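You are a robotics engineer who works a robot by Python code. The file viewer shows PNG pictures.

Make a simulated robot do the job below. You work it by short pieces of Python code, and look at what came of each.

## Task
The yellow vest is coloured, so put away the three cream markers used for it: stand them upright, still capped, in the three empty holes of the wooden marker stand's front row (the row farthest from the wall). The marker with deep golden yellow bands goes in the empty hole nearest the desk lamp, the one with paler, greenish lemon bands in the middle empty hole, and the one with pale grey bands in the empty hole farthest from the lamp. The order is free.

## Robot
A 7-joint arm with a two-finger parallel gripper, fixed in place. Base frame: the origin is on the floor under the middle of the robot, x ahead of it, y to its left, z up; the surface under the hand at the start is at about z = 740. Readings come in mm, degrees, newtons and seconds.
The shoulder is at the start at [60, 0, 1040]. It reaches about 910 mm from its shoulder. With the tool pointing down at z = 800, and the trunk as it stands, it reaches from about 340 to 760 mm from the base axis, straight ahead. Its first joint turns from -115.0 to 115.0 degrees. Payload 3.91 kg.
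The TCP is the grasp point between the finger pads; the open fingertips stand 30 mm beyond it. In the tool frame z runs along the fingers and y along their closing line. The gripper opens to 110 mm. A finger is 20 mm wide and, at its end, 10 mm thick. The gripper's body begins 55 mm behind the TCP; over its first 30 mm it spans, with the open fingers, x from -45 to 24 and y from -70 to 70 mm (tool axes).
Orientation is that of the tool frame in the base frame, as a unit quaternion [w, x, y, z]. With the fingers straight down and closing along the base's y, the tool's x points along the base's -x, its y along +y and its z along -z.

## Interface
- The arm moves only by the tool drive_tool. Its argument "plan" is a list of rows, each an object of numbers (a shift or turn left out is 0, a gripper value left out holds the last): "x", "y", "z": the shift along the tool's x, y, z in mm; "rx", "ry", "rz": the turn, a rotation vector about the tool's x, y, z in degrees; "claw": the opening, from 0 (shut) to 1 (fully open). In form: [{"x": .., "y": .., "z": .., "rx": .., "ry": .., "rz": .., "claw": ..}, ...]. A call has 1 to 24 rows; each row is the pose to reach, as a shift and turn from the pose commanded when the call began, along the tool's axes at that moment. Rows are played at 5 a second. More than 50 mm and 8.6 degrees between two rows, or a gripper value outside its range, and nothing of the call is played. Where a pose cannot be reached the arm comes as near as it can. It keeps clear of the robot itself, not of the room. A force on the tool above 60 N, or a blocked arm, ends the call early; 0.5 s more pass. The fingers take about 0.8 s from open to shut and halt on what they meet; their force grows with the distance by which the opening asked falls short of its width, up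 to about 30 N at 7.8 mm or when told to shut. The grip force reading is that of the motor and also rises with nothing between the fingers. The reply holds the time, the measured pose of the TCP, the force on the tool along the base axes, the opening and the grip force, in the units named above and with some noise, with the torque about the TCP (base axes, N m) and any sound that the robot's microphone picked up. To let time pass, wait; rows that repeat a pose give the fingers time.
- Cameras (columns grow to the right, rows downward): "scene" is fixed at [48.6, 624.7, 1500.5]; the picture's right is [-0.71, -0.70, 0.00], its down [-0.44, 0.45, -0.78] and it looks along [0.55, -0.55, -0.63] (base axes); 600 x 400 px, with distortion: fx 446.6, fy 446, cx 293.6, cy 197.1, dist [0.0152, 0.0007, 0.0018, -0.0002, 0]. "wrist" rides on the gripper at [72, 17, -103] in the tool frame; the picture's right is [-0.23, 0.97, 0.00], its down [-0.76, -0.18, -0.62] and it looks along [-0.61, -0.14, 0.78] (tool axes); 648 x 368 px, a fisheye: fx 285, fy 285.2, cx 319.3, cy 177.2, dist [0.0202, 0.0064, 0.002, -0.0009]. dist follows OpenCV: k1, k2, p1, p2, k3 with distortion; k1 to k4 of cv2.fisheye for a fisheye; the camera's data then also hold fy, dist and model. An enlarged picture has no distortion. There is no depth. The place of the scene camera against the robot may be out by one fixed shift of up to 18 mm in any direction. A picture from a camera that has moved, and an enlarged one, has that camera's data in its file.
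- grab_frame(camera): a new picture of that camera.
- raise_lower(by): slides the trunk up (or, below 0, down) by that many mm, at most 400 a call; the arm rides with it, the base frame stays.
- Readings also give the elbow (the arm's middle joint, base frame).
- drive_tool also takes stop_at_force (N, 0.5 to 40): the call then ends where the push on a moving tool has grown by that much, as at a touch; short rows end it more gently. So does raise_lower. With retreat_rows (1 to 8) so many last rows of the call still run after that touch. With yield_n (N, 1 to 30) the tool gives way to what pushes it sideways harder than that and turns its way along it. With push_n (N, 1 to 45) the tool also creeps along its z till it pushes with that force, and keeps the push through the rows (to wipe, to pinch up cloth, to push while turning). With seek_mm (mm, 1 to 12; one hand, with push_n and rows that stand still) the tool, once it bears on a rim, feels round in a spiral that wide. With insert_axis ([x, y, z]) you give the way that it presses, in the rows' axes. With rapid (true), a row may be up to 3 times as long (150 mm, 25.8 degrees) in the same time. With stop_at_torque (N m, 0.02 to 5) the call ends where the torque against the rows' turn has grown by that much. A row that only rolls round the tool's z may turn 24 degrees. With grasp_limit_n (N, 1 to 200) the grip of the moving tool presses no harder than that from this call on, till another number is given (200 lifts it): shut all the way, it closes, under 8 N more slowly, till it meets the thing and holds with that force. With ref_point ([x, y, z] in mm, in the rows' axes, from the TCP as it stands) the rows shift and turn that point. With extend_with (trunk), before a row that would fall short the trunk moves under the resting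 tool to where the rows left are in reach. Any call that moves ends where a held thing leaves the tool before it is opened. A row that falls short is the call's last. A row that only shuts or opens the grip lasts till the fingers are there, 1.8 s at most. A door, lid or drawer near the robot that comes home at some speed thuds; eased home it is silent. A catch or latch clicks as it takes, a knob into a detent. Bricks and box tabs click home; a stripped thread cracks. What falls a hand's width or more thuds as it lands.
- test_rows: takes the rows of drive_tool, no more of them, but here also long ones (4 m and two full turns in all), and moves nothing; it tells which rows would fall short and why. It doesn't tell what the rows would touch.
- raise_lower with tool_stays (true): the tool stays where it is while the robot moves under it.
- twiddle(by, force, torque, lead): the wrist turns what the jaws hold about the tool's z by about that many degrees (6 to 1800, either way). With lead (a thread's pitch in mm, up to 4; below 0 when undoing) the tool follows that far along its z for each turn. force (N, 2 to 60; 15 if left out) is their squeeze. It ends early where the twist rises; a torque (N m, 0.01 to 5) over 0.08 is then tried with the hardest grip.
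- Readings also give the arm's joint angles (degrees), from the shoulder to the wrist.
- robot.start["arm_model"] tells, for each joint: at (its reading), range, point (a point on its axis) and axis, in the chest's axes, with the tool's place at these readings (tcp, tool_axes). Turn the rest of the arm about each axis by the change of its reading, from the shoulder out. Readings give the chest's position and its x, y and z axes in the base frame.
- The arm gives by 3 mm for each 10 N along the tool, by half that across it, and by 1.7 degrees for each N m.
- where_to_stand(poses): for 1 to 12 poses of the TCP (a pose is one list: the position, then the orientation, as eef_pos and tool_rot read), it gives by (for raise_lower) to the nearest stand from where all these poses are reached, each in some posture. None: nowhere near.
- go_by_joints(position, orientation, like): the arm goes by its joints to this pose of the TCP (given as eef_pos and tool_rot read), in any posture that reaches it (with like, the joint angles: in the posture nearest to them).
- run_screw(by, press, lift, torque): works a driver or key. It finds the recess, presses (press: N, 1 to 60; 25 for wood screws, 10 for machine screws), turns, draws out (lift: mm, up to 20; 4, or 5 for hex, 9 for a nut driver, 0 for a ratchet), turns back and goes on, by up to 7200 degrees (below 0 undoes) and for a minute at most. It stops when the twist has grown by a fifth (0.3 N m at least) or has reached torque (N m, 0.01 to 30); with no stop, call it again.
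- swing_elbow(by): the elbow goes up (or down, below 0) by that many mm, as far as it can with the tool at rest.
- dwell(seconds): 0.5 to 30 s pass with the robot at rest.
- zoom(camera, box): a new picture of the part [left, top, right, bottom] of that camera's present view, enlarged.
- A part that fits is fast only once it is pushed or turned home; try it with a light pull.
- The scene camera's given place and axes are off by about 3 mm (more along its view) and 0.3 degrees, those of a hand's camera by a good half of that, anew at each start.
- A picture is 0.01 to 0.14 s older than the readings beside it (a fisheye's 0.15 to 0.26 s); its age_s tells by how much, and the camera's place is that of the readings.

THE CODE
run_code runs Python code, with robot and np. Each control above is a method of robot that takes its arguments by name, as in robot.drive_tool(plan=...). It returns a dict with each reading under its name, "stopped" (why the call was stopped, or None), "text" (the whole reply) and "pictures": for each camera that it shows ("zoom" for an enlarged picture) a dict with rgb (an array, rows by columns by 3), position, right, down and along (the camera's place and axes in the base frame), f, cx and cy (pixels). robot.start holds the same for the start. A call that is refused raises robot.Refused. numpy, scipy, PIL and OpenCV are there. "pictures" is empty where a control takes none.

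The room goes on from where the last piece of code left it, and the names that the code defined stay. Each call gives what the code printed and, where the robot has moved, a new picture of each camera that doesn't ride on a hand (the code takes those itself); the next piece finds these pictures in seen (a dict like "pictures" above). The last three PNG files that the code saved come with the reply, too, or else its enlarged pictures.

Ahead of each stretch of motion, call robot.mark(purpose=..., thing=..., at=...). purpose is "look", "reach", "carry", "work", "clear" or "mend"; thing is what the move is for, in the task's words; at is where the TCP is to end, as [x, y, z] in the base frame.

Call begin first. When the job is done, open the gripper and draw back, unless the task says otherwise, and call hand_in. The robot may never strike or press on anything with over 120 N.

Request:
begin()

```text
The code runs in /workdir/runs/start0.
time_s: 0.0
eef_pos: [376.4, -284.6, 971.0]
tool_rot: [0.0, 0.0, 1.0, 0.001]
ft_force: [0.1, -0.4, 0.2]
ft_torque: [-0.02, 0.03, -0.02]
finger_gap: 109.7
grip_force: 0.2
joint angles: [35.2, 23.4, -8.6, 114.6, 5.1, 42.3, -46.8]
elbow: [210.9, -112.2, 1381.1]
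trunk travel left (down, up): [-625.0, 365.0]
chest position: [0.7, 0.3, 1039.4]
chest axes: [[1.0, -0.0001, -0.0002], [0.0001, 1.0, 0.0], [0.0002, 0.0, 1.0]]
at 0 s; pictures: scene
```

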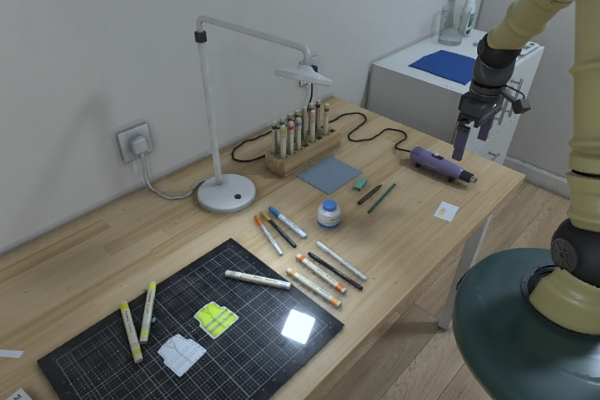

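```python
import json, cv2
from PIL import Image
print({k:(v if k!='pictures' else None) for k,v in robot.start.items()})
p=robot.start['pictures']['scene']
print({k:v for k,v in p.items() if k!='rgb'})
z1=robot.zoom(camera='scene', box=[250,85,370,185])
z2=robot.zoom(camera='scene', box=[100,260,220,380])
z3=robot.zoom(camera='scene', box=[210,190,380,320])
for z in (z1,z2,z3):
    print({k:(v if k!='rgb' else v.shape) for k,v in z['pictures']['zoom'].items()})
```

```text
{'stopped': None, 'text': 'time_s: 0.0\neef_pos: [376.4, -284.6, 971.0]\ntool_rot: [0.0, 0.0, 1.0, 0.001]\nft_force: [0.1, -0.4, 0.2]\nft_torque: [-0.02, 0.03, -0.02]\nfinger_gap: 109.7\ngrip_force: 0.2\njoint angles: [35.2, 23.4, -8.6, 114.6, 5.1, 42.3, -46.8]\nelbow: [210.9, -112.2, 1381.1]\ntrunk travel left (down, up): [-625.0, 365.0]\nchest position: [0.7, 0.3, 1039.4]\nchest axes: [[1.0, -0.0001, -0.0002], [0.0001, 1.0, 0.0], [0.0002, 0.0, 1.0]]', 'time_s': 0.0, 'eef_pos': [376.4, -284.6, 971.0], 'tool_rot': [0.0, 0.0, 1.0, 0.001], 'ft_force': [0.1, -0.4, 0.2], 'ft_torque': [-0.02, 0.03, -0.02], 'finger_gap': 109.7, 'grip_force': 0.2, 'joint angles': [35.2, 23.4, -8.6, 114.6, 5.1, 42.3, -46.8], 'elbow': [210.9, -112.2, 1381.1], 'trunk travel left (down, up)': [-625.0, 365.0], 'chest position': [0.7, 0.3, 1039.4], 'chest axes': [[1.0, -0.0001, -0.0002], [0.0001, 1.0, 0.0], [0.0002, 0.0, 1.0]], 'pictures': None, 'arm_model': {'at': [35.16, 23.45, -8.61, 114.6, 5.06, 42.31, -46.8], 'range': [[-112.0, 112.0], [-18.0, 155.0], [-147.0, 147.0], [2.0, 147.0], [-164.0, 164.0], [-115.0, 115.0], [-172.0, 172.0]], 'point': [[59.9, 0.0, -99.8], [59.8, 0.0, 0.2], [97.7, -26.7, 107.2], [210.8, -113.2, 341.9], [278.0, -180.0, 293.3], [375.6, -284.0, 136.7], [375.6, -284.0, 66.7]], 'axis': [[0.0002, 0.0, -1.0],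 [0.5758, 0.8176, 0.0001], [0.3252, -0.2291, 0.9175], [0.6816, 0.7293, -0.0595], [0.4606, -0.4908, -0.7396], [0.7292, 0.6844, -0.0001], [-0.0001, 0.0, -1.0]], 'slides': [False, False, False, False, False, False, False], 'tcp': [375.6, -284.0, -68.3], 'tool_axes': [[-1.0, 0.0003, 0.0001], [0.0003, 1.0, 0.0], [-0.0001, 0.0, -1.0]]}}
{'position': array([  48.6,  624.7, 1500.5]), 'right': array([-0.7114, -0.7028,  0.    ]), 'down': array([-0.4403,  0.4457, -0.7794]), 'along': array([ 0.5477, -0.5544, -0.6266]), 'f': 446.6, 'cx': 293.6, 'cy': 197.1, 'fy': 446.0, 'dist': array([ 0.0152,  0.0007,  0.0018, -0.0002,  0.    ]), 'model': 'radial', 'age_s': 0.088}
{'position': array([  48.6,  624.7, 1500.5]), 'right': array([-0.7114, -0.7028,  0.    ]), 'down': array([-0.4403,  0.4457, -0.7794]), 'along': array([ 0.5477, -0.5544, -0.6266]), 'f': 1763.8, 'cx': 235.2, 'cy': 443.4, 'age_s': 0.088, 'rgb': (396, 600, 3)}
{'position': array([  48.6,  624.7, 1500.5]), 'right': array([-0.7114, -0.7028,  0.    ]), 'down': array([-0.4403,  0.4457, -0.7794]), 'along': array([ 0.5477, -0.5544, -0.6266]), 'f': 1478.3, 'cx': 740.3, 'cy': -207.2, 'age_s': 0.088, 'rgb': (396, 600, 3)}
{'position': array([  48.6,  624.7, 1500.5]), 'right': array([-0.7114, -0.7028,  0.    ]), 'down': array([-0.4403,  0.4457, -0.7794]), 'along': array([ 0.5477, -0.5544, -0.6266]), 'f': 1360.3, 'cx': 295.7, 'cy': 21.7, 'age_s': 0.088, 'rgb': (396, 600, 3)}
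at 0 s; pictures: 002_zoom.png, 003_zoom.png, 004_zoom.png
```

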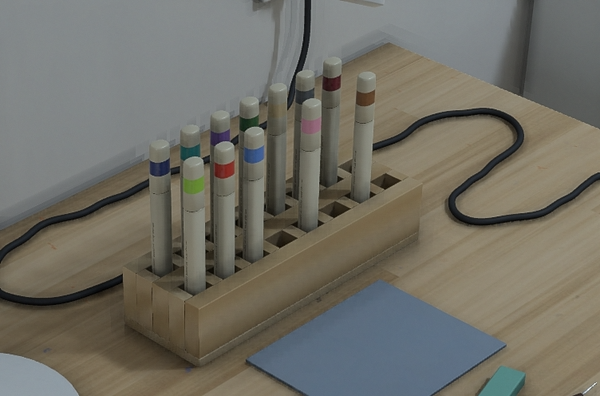

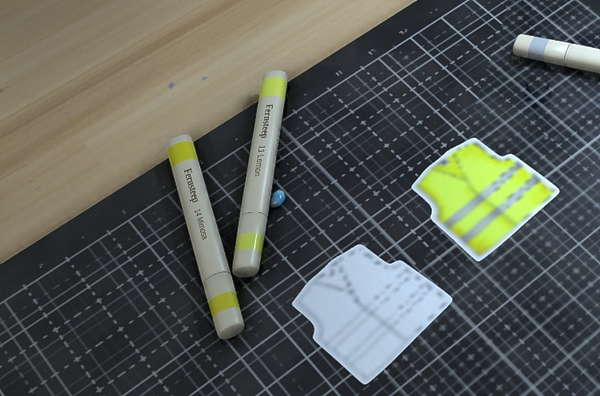

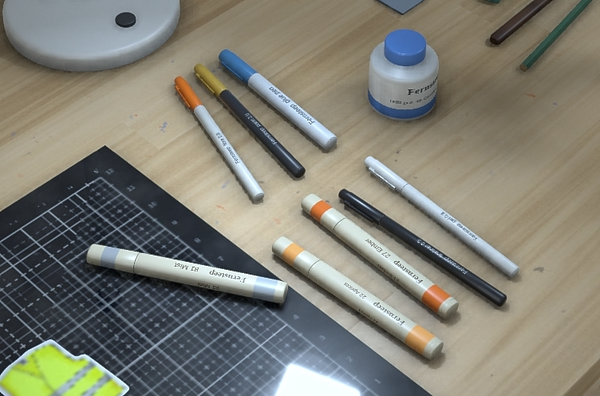

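```python
w=robot.grab_frame(camera='wrist')
print({k:(v if k!='rgb' else v.shape) for k,v in w['pictures']['wrist'].items()})
w0=w['pictures']['wrist']
Image.fromarray(w0['rgb']).resize((1296,736),Image.LANCZOS).save('w0.png')
za=robot.zoom(camera='scene', box=[260,125,350,185])['pictures']['zoom']
Image.fromarray(za['rgb']).resize((1200,792),Image.LANCZOS).save('za.png')
zb=robot.zoom(camera='scene', box=[180,0,360,220])['pictures']['zoom']
Image.fromarray(zb['rgb']).resize((1200,792),Image.LANCZOS).save('zb.png')
print({k:v for k,v in za.items() if k!='rgb'})
print({k:v for k,v in zb.items() if k!='rgb'})
```

```text
{'position': array([ 303.6, -266.6, 1073.6]), 'right': array([2.276e-01, 9.737e-01, 5.000e-04]), 'down': array([ 0.7616, -0.1783,  0.6231]), 'along': array([ 0.6068, -0.1414, -0.7821]), 'f': 285.0, 'cx': 319.3, 'cy': 177.2, 'fy': 285.2, 'dist': array([ 0.0202,  0.0064,  0.002 , -0.0009]), 'model': 'fisheye', 'age_s': 0.233, 'rgb': (368, 648, 3)}
{'position': array([  48.6,  624.7, 1500.5]), 'right': array([-0.7114, -0.7028,  0.    ]), 'down': array([-0.4403,  0.4457, -0.7794]), 'along': array([ 0.5477, -0.5544, -0.6266]), 'f': 2940.5, 'cx': 224.8, 'cy': 475.4, 'age_s': 0.088}
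{'position': array([  48.6,  624.7, 1500.5]), 'right': array([-0.7114, -0.7028,  0.    ]), 'down': array([-0.4403,  0.4457, -0.7794]), 'along': array([ 0.5477, -0.5544, -0.6266]), 'f': 803.1, 'cx': 342.3, 'cy': 354.5, 'age_s': 0.088}
at 0 s; pictures: w0.png, za.png, zb.png
```

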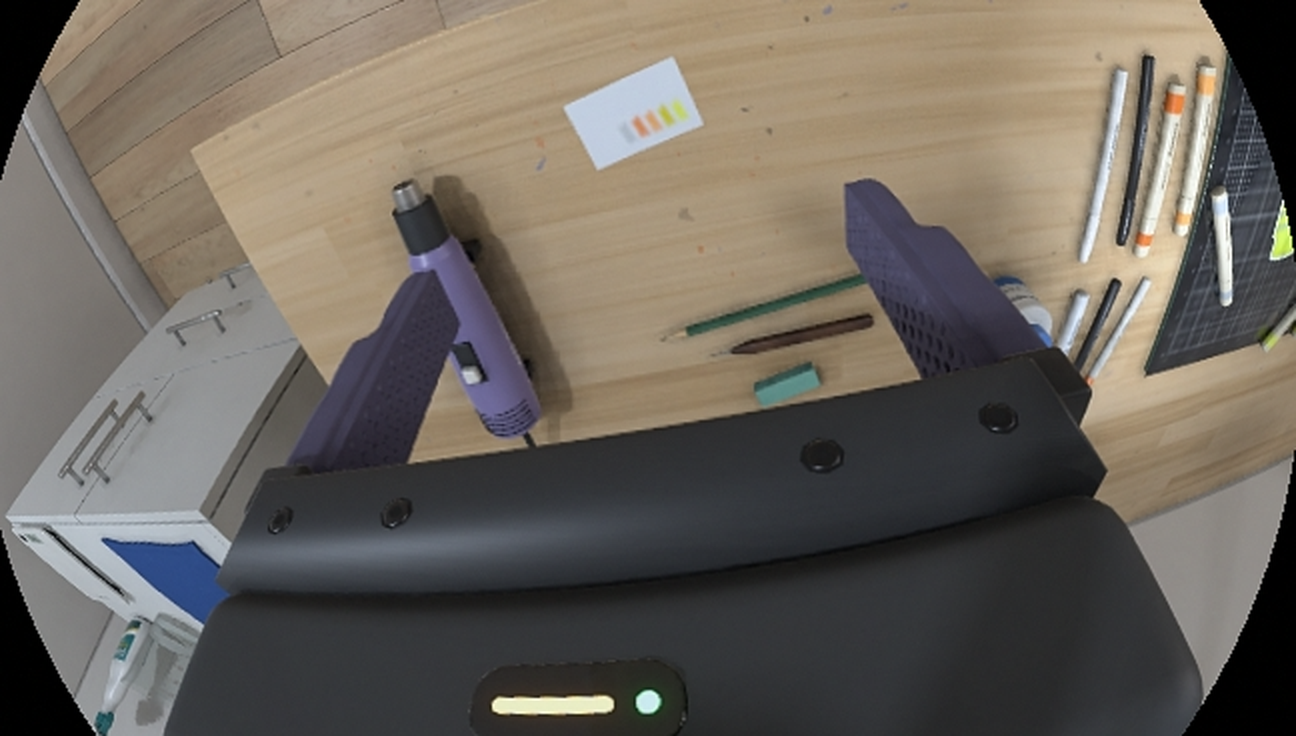

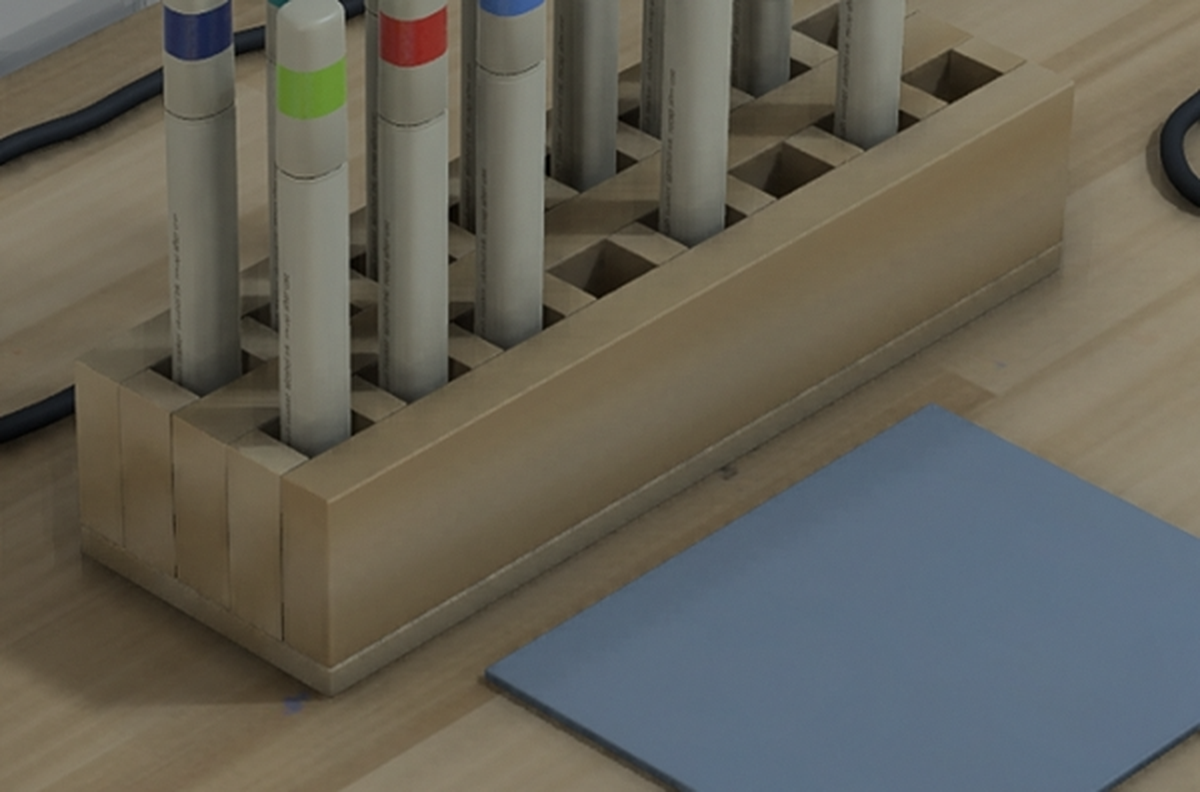

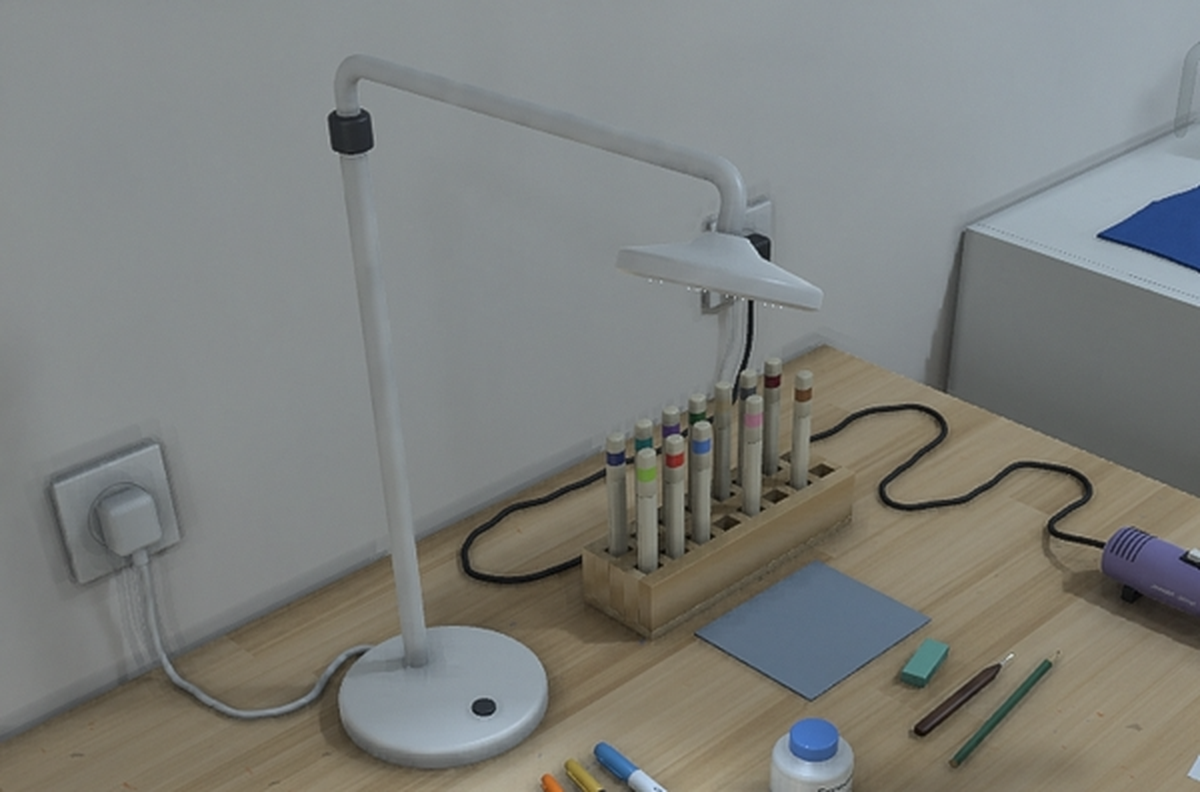

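```python
from scipy.spatial.transform import Rotation as Rot
from scipy.optimize import least_squares
np.set_printoptions(precision=2,suppress=True)
S0=robot.start['pictures']['scene']
def camR(c): 
    M=np.array([c['right'],c['down'],c['along']],float)
    U,_,Vt=np.linalg.svd(M); return U@Vt
def Kmat(c): return np.array([[c['f'],0,c['cx']],[0,c.get('fy',c['f']),c['cy']],[0,0,1.]])
def ray(c,u,v):
    pt=np.array([[[u,v]]],float)
    m=c.get('model')
    if m=='fisheye': q=cv2.fisheye.undistortPoints(pt,Kmat(c),np.array(c['dist'],float))[0,0]
    elif m=='radial': q=cv2.undistortPoints(pt,Kmat(c),np.array(c['dist'],float))[0,0]
    else: q=np.array([(u-c['cx'])/c['f'],(v-c['cy'])/c['f']])
    d=camR(c).T@np.array([q[0],q[1],1.]); return d/np.linalg.norm(d)
def proj(c,P,shift=np.zeros(3)):
    P=np.atleast_2d(np.array(P,float))
    X=(P-np.array(c['position'])-shift)@camR(c).T
    m=c.get('model')
    if m=='fisheye':
        r=np.hypot(X[:,0],X[:,1]); th=np.arctan2(r,X[:,2]); k=c['dist']
        td=th*(1+k[0]*th**2+k[1]*th**4+k[2]*th**6+k[3]*th**8)
        return np.c_[c['f']*td*X[:,0]/r+c['cx'],c['fy']*td*X[:,1]/r+c['cy']]
    if m=='radial':
        return cv2.projectPoints(X,np.zeros(3),np.zeros(3),Kmat(c),np.array(c['dist'],float))[0][:,0]
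    return np.c_[c['f']*X[:,0]/X[:,2]+c['cx'],c['f']*X[:,1]/X[:,2]+c['cy']]
def onz(c,u,v,z,shift=np.zeros(3)):
    d=ray(c,u,v); o=np.array(c['position'])+shift
    return o+d*(z-o[2])/d[2]
def tri(obs):
    A=np.zeros((3,3));b=np.zeros(3)
    for o,d in obs:
        M=np.eye(3)-np.outer(d,d);A+=M;b+=M@o
    P=np.linalg.solve(A,b)
    return P,[np.linalg.norm(np.cross(P-o,d)) for o,d in obs]
def up(u,s=2): return (u+0.5)/s-0.5
Z1=z1['pictures']['zoom'];Z2=z2['pictures']['zoom'];Z3=z3['pictures']['zoom']
print('stand base corners',[onz(za,up(u),up(v),740) for u,v in [(82,557),(331,697),(1060,268)]])
print('mimosa',onz(Z2,179,143,750),onz(Z2,231,328,750))
print('lemon',onz(Z2,276,77,750),onz(Z2,245,268,750))
print('mist',onz(Z3,90,254,750),onz(Z3,286,293,750))
print('lamp base',onz(zb,up(443),up(690),760), 'pole',onz(zb,up(415),up(660),760))
print('desk corner', onz(S0,525,176,740), onz(w0,up(191),up(150),740))
print('mat corner', onz(Z3,105,146,742), onz(w0,up(1146),up(375),742))
zc=robot.zoom(camera='scene', box=[410,160,530,240])['pictures']['zoom']
Image.fromarray(zc['rgb']).resize((1200,792),Image.LANCZOS).save('zc.png')
zd=robot.zoom(camera='scene', box=[320,160,410,220])['pictures']['zoom']
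Image.fromarray(zd['rgb']).resize((1200,792),Image.LANCZOS).save('zd.png')
wz=robot.zoom(camera='wrist', box=[260,10,460,210])['pictures']['zoom']
print(wz['rgb'].shape,{k:v for k,v in wz.items() if k!='rgb'})
Image.fromarray(wz['rgb']).resize((wz['rgb'].shape[1]*2,wz['rgb'].shape[0]*2),Image.LANCZOS).save('wz.png')
```

```text
stand base corners [array([871.97, -90.81, 740.  ]), array([794.12, -92.98, 740.  ]), array([ 793.65, -338.83,  740.  ])]
mimosa [708.75 456.32 750.  ] [571.72 500.04 750.  ]
lemon [712.22 384.96 750.  ] [600.11 474.37 750.  ]
mist [621.72 257.14 750.  ] [494.86 182.72 750.  ]
lamp base [840.95  80.01 760.  ] pole [885.44  71.68 760.  ]
desk corner [ 308.5 -586.1  740. ] [ 307.45 -595.92  740.  ]
mat corner [708.67 173.39 742.  ] [706.5  178.72 742.  ]
(648, 648, 3) {'position': array([ 303.6, -266.6, 1073.6]), 'right': array([0.23, 0.97, 0.  ]), 'down': array([ 0.76, -0.18,  0.62]), 'along': array([ 0.61, -0.14, -0.78]), 'f': 765.8, 'cx': 182.2, 'cy': 552.1, 'age_s': 0.233}
at 0 s; pictures: zc.png, zd.png, wz.png
```

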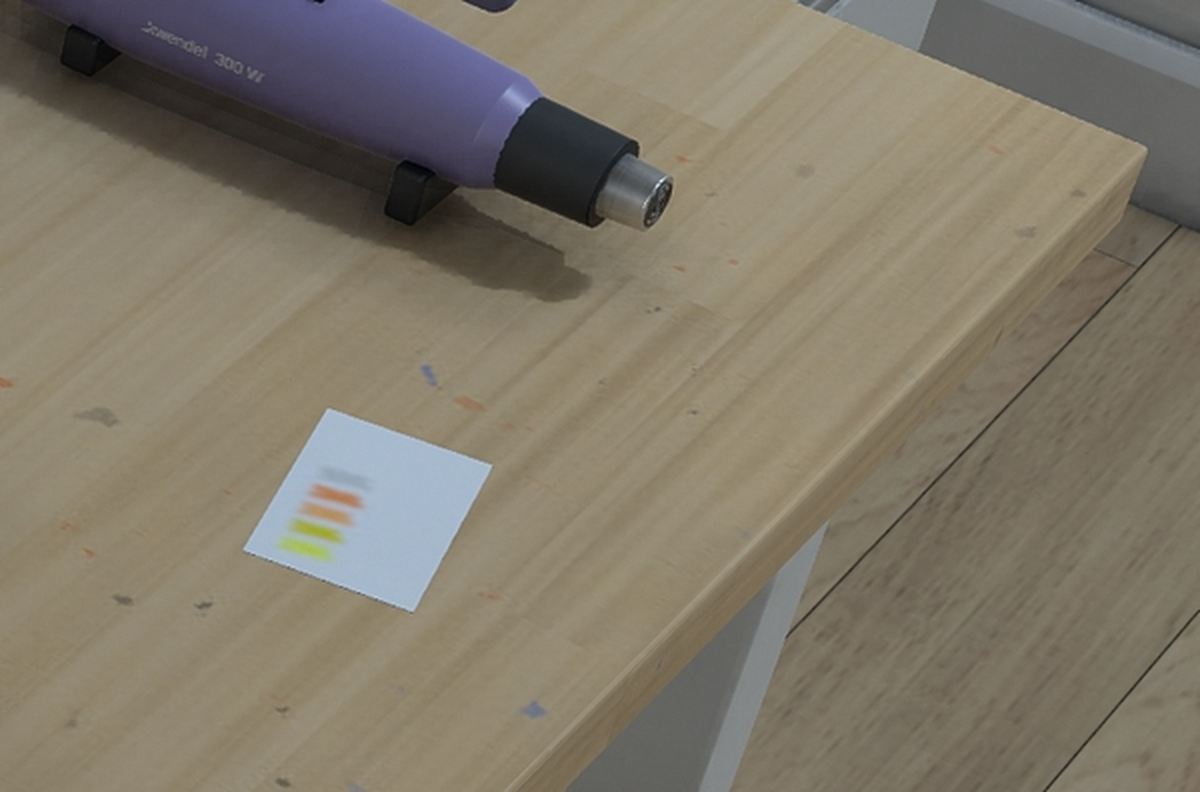

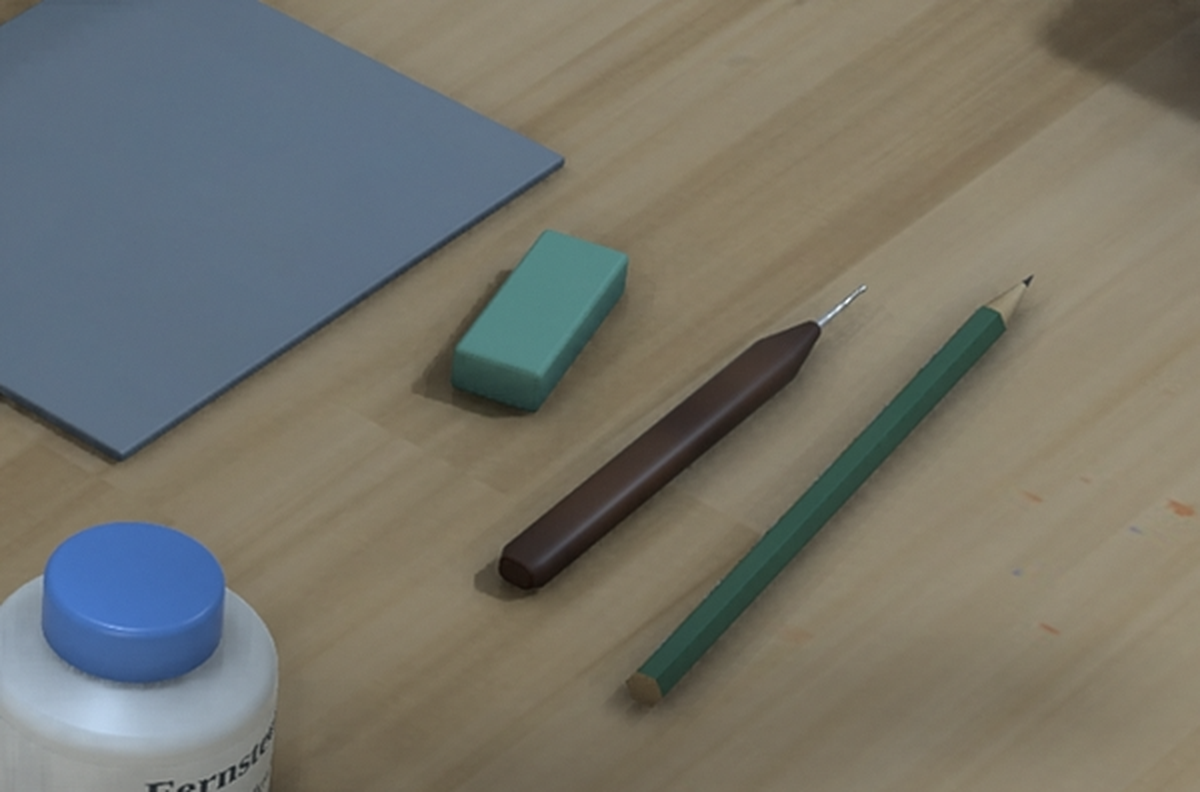

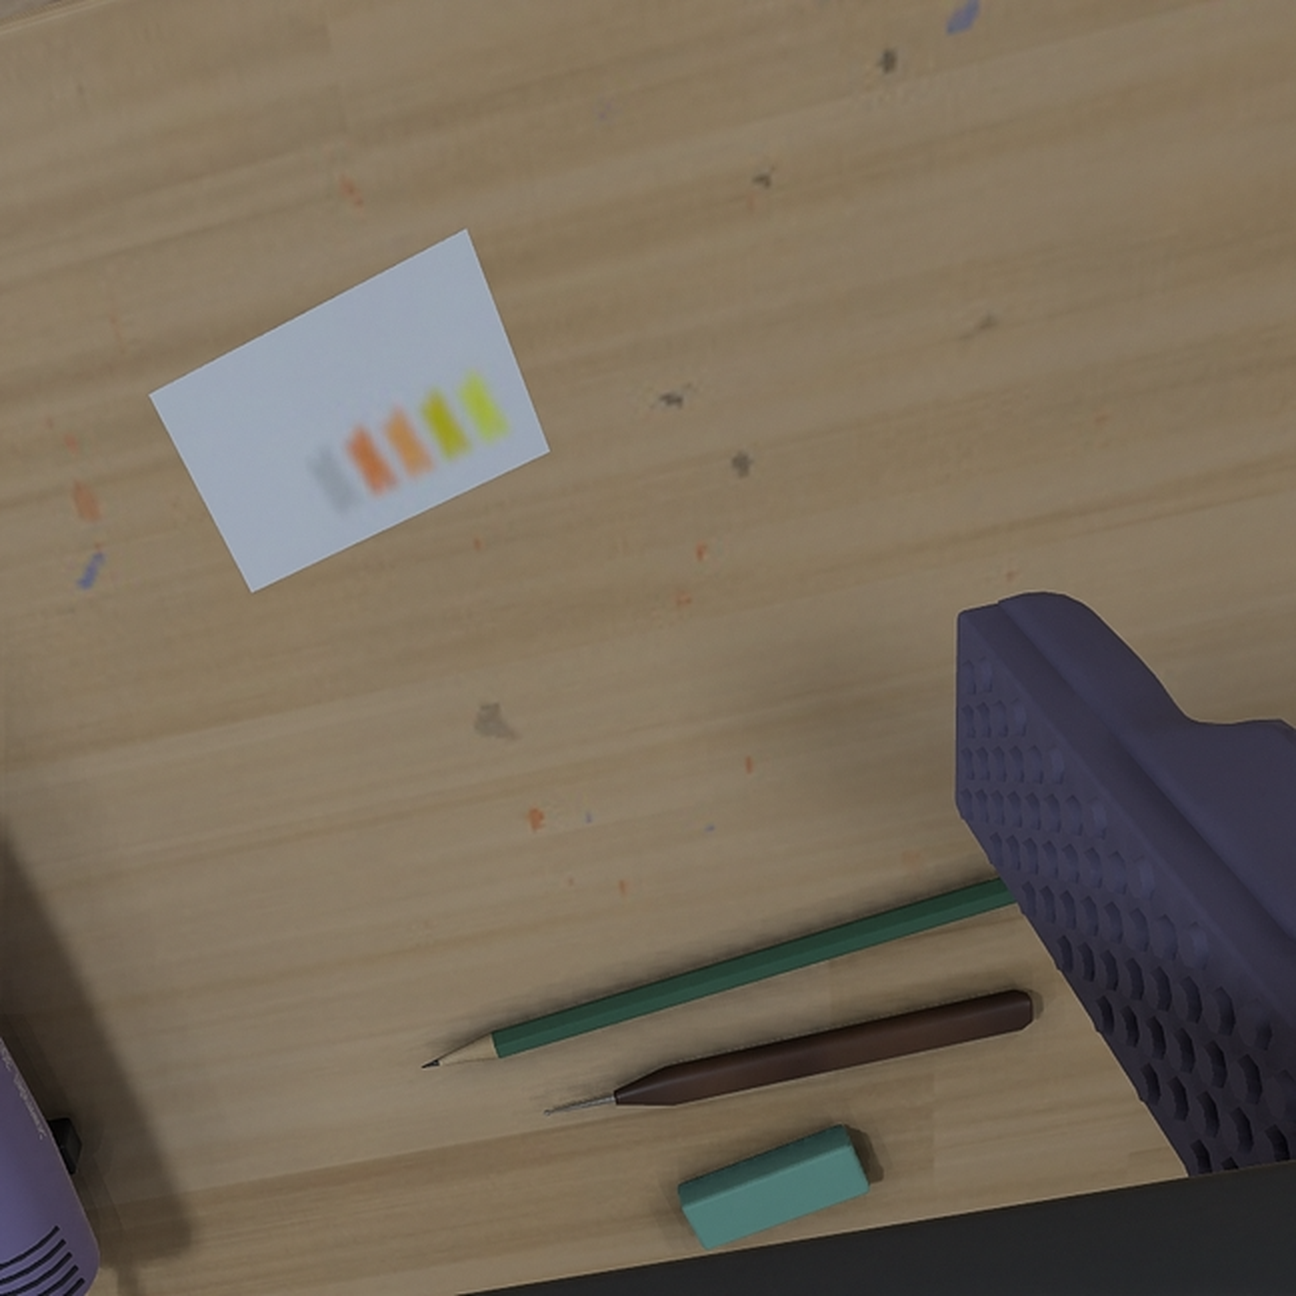

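```python
def Z(cam,box,name=None,s=2):
    c=robot.zoom(camera=cam, box=[float(b) for b in box])['pictures']['zoom']
    if name: Image.fromarray(c['rgb']).resize((c['rgb'].shape[1]*s,c['rgb'].shape[0]*s),Image.LANCZOS).save(name)
    return c
pairs=[(zc,(328,408),wz,(252,592)),(zc,(492,465),wz,(149,395)),(zc,(413,612),wz,(467,229)),(zc,(244,550),wz,(550,451)),
(zc,(533,710),wz,(963,17)),(zc,(283,782),wz,(888,61)),(zc,(282,710),wz,(762,181)),(zc,(204,605),wz,(671,399)),(zc,(123,600),wz,(741,464)),(zc,(429,375),wz,(91,571)),
(zd,(1032,276),wz,(422,1067)),(zd,(864,288),wz,(547,1112)),(zd,(1181,509),wz,(536,818)),(zd,(1048,629),wz,(749,765))]
for a,pa,b,pb in pairs:
    print(tri([(a['position'],ray(a,up(pa[0]),up(pa[1]))),(b['position'],ray(b,up(pb[0]),up(pb[1])))]), onz(a,up(pa[0]),up(pa[1]),740)-onz(b,up(pb[0]),up(pb[1]),740))
ze=Z('scene',[430,90,530,170],'ze.png')
wz2=Z('wrist',[520,10,648,200],'wz2.png')
wz3=Z('wrist',[60,20,260,200],'wz3.png')
print(wz2['rgb'].shape)
```

```text
(array([ 417.87, -318.53,  738.05]), [np.float64(0.7370194012502531), np.float64(0.73701940125031)]) [1.29 2.   0.  ]
(array([ 373.92, -327.86,  738.21]), [np.float64(0.8421244945012504), np.float64(0.8421244945012971)]) [1.32 2.05 0.  ]
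(array([ 359.06, -259.  ,  738.87]), [np.float64(0.6065741576086389), np.float64(0.6065741576086308)]) [0.95 1.47 0.  ]
(array([ 402.95, -249.79,  738.79]), [np.float64(0.5260961351103493), np.float64(0.5260961351101935)]) [0.91 1.42 0.  ]
(array([ 320.25, -186.54,  792.3 ]), [np.float64(19.02947150967005), np.float64(19.029471509669893)]) [-26.6  -78.62   0.  ]
(array([ 350.07, -179.76,  738.99]), [np.float64(0.5532689406768941), np.float64(0.5532689406768715)]) [0.86 1.45 0.  ]
(array([ 364.  , -203.18,  738.36]), [np.float64(0.5994037418179242), np.float64(0.5994037418179456)]) [0.84 2.19 0.  ]
(array([ 398.89, -224.03,  738.3 ]), [np.float64(0.7384066054603556), np.float64(0.7384066054602421)]) [1.25 2.1  0.  ]
(array([ 414.96, -211.08,  738.22]), [np.float64(0.6375795035239712), np.float64(0.6375795035239913)]) [1.1 2.2 0. ]
(array([ 405.72, -351.79,  737.34]), [np.float64(0.8934773829944311), np.float64(0.8934773829945822)]) [1.43 2.67 0.  ]
(array([ 553.78, -308.8 ,  740.03]), [np.float64(0.5225166694006772), np.float64(0.5225166694006195)]) [ 1.27 -0.53  0.  ]
(array([ 576.03, -277.95,  741.5 ]), [np.float64(0.5345246922586498), np.float64(0.5345246922584922)]) [ 1.15 -2.23  0.  ]
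(array([ 487.5 , -266.31,  737.39]), [np.float64(0.6239139065591162), np.float64(0.6239139065590645)]) [1.35 2.73 0.  ]
(array([ 484.99, -214.58,  737.6 ]), [np.float64(0.5817428262502181), np.float64(0.5817428262502333)]) [1.25 2.78 0.  ]
(648, 648, 3)
at 0 s; pictures: ze.png, wz2.png, wz3.png
```

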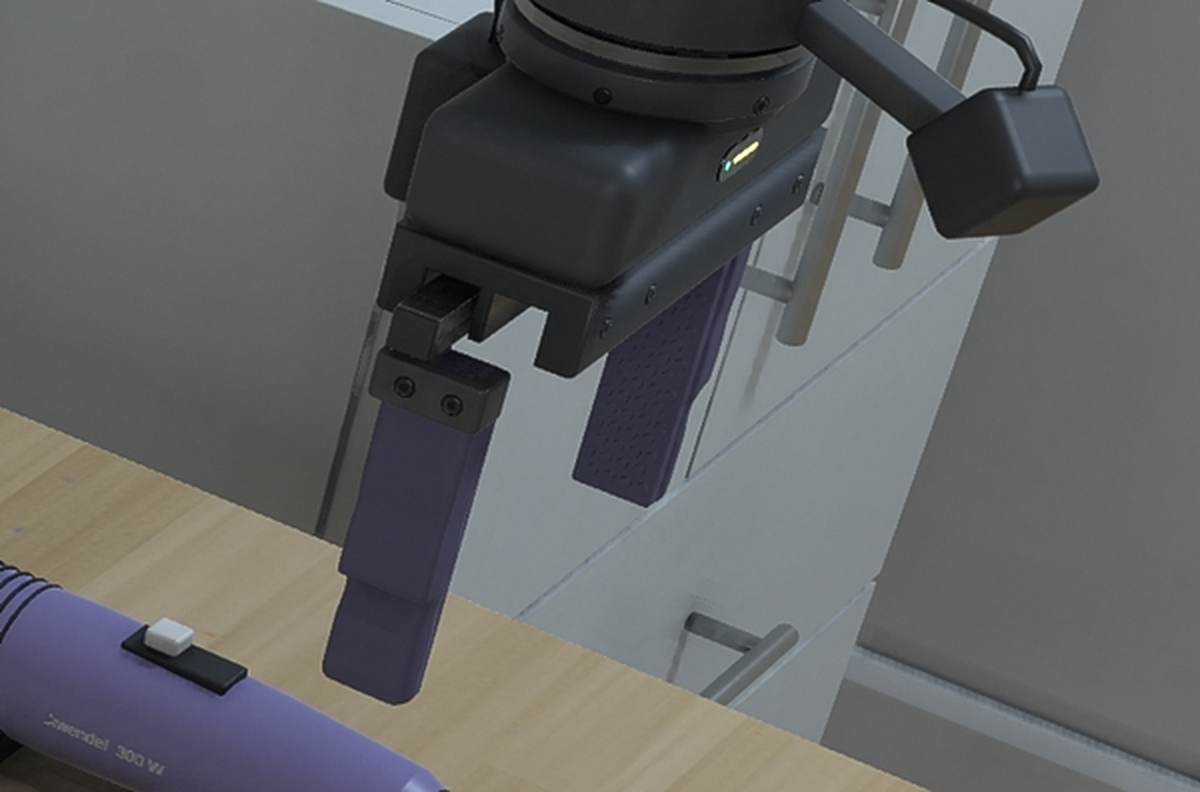

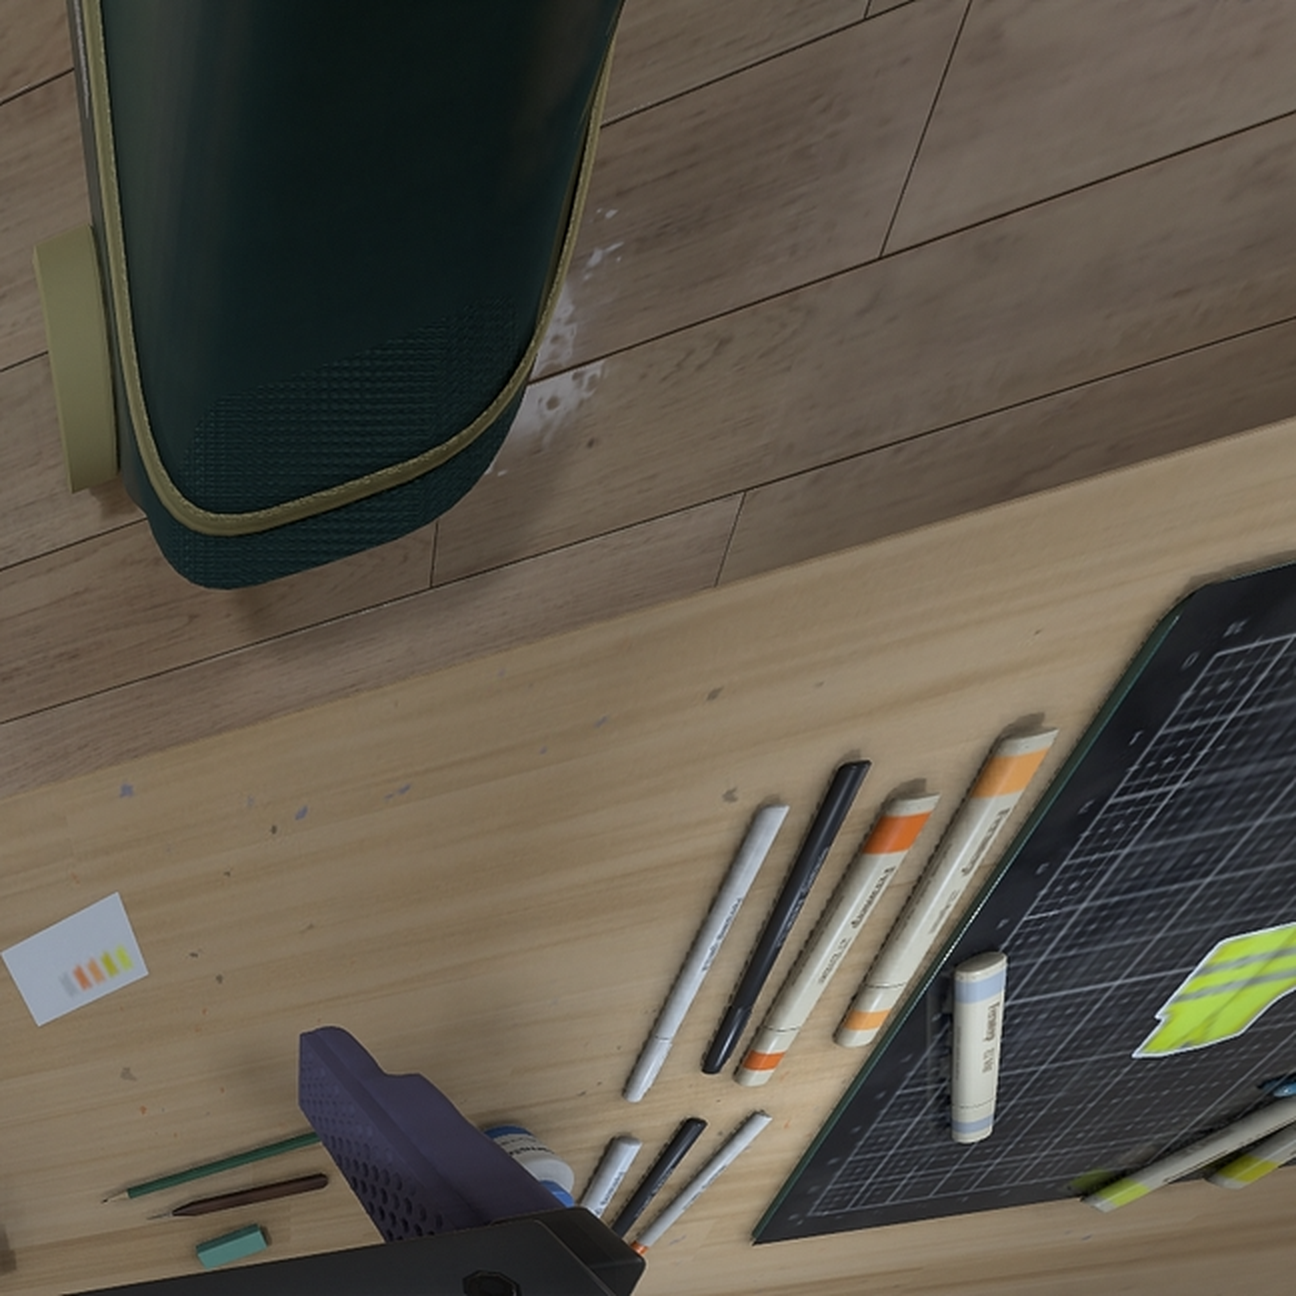

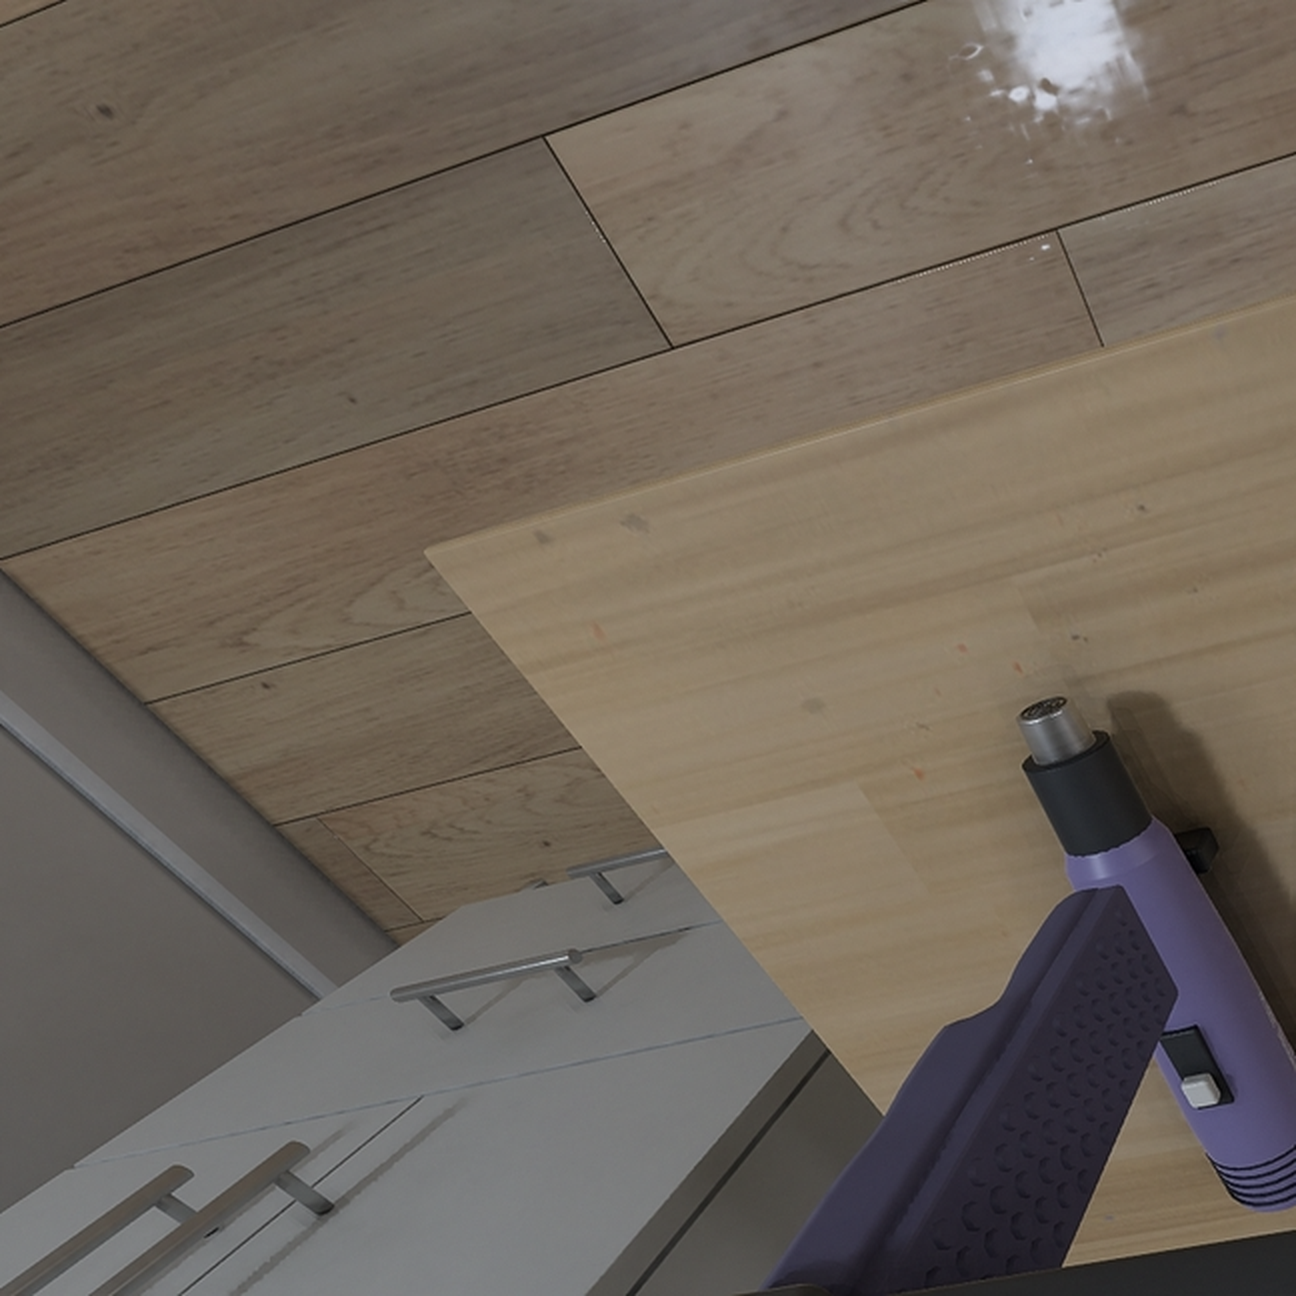

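```python
def dn(p,s=2): return (np.array(p)+0.5)*s-0.5
print(dn(proj(ze,[[386.4,-339.45,941],[366.4,-339.45,941],[386.4,-219.75,941],[366.4,-219.75,941],[366.4,-229.75,941]])))
pairs2=[p for i,p in enumerate(pairs) if i!=4]+[(zc,(1078,193),wz3,(543,537)),(zc,(1026,232),wz3,(634,523)),(zc,(805,172),wz3,(813,706)),(zc,(693,412),wz3,(1141,509)),(zc,(533,710),wz2,(126,790)),(Z3,(210.5,292.5),wz2,(753,1241))]
for a,pa,b,pb in pairs2[-6:]:
    print(tri([(a['position'],ray(a,up(pa[0]),up(pa[1]))),(b['position'],ray(b,up(pb[0]),up(pb[1])))]))
zm=Z('scene',[100,275,190,370],'zm.png')
zg=Z('scene',[215,255,305,300],'zg.png')
zs=Z('scene',[255,95,345,155],'zs.png')
```

```text
[[566.91 472.58]
 [644.91 503.23]
 [316.08 668.48]
 [396.53 703.34]
 [418.54 685.6 ]]
(array([ 313.61, -559.38,  738.94]), [np.float64(1.5280303499189205), np.float64(1.5280303499188548)])
(array([ 316.54, -531.85,  737.89]), [np.float64(1.535420743128686), np.float64(1.5354207431286508)])
(array([ 376.02, -517.85,  735.4 ]), [np.float64(1.2239108112540178), np.float64(1.2239108112538746)])
(array([ 346.32, -388.1 ,  737.4 ]), [np.float64(1.0705924022141176), np.float64(1.0705924022141131)])
(array([ 318.69, -247.32,  738.7 ]), [np.float64(0.9673378116250687), np.float64(0.9673378116250057)])
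(array([704.94, 175.26, 743.47]), [np.float64(1.867218474165593), np.float64(1.867218474165323)])
at 0 s; pictures: zm.png, zg.png, zs.png
```

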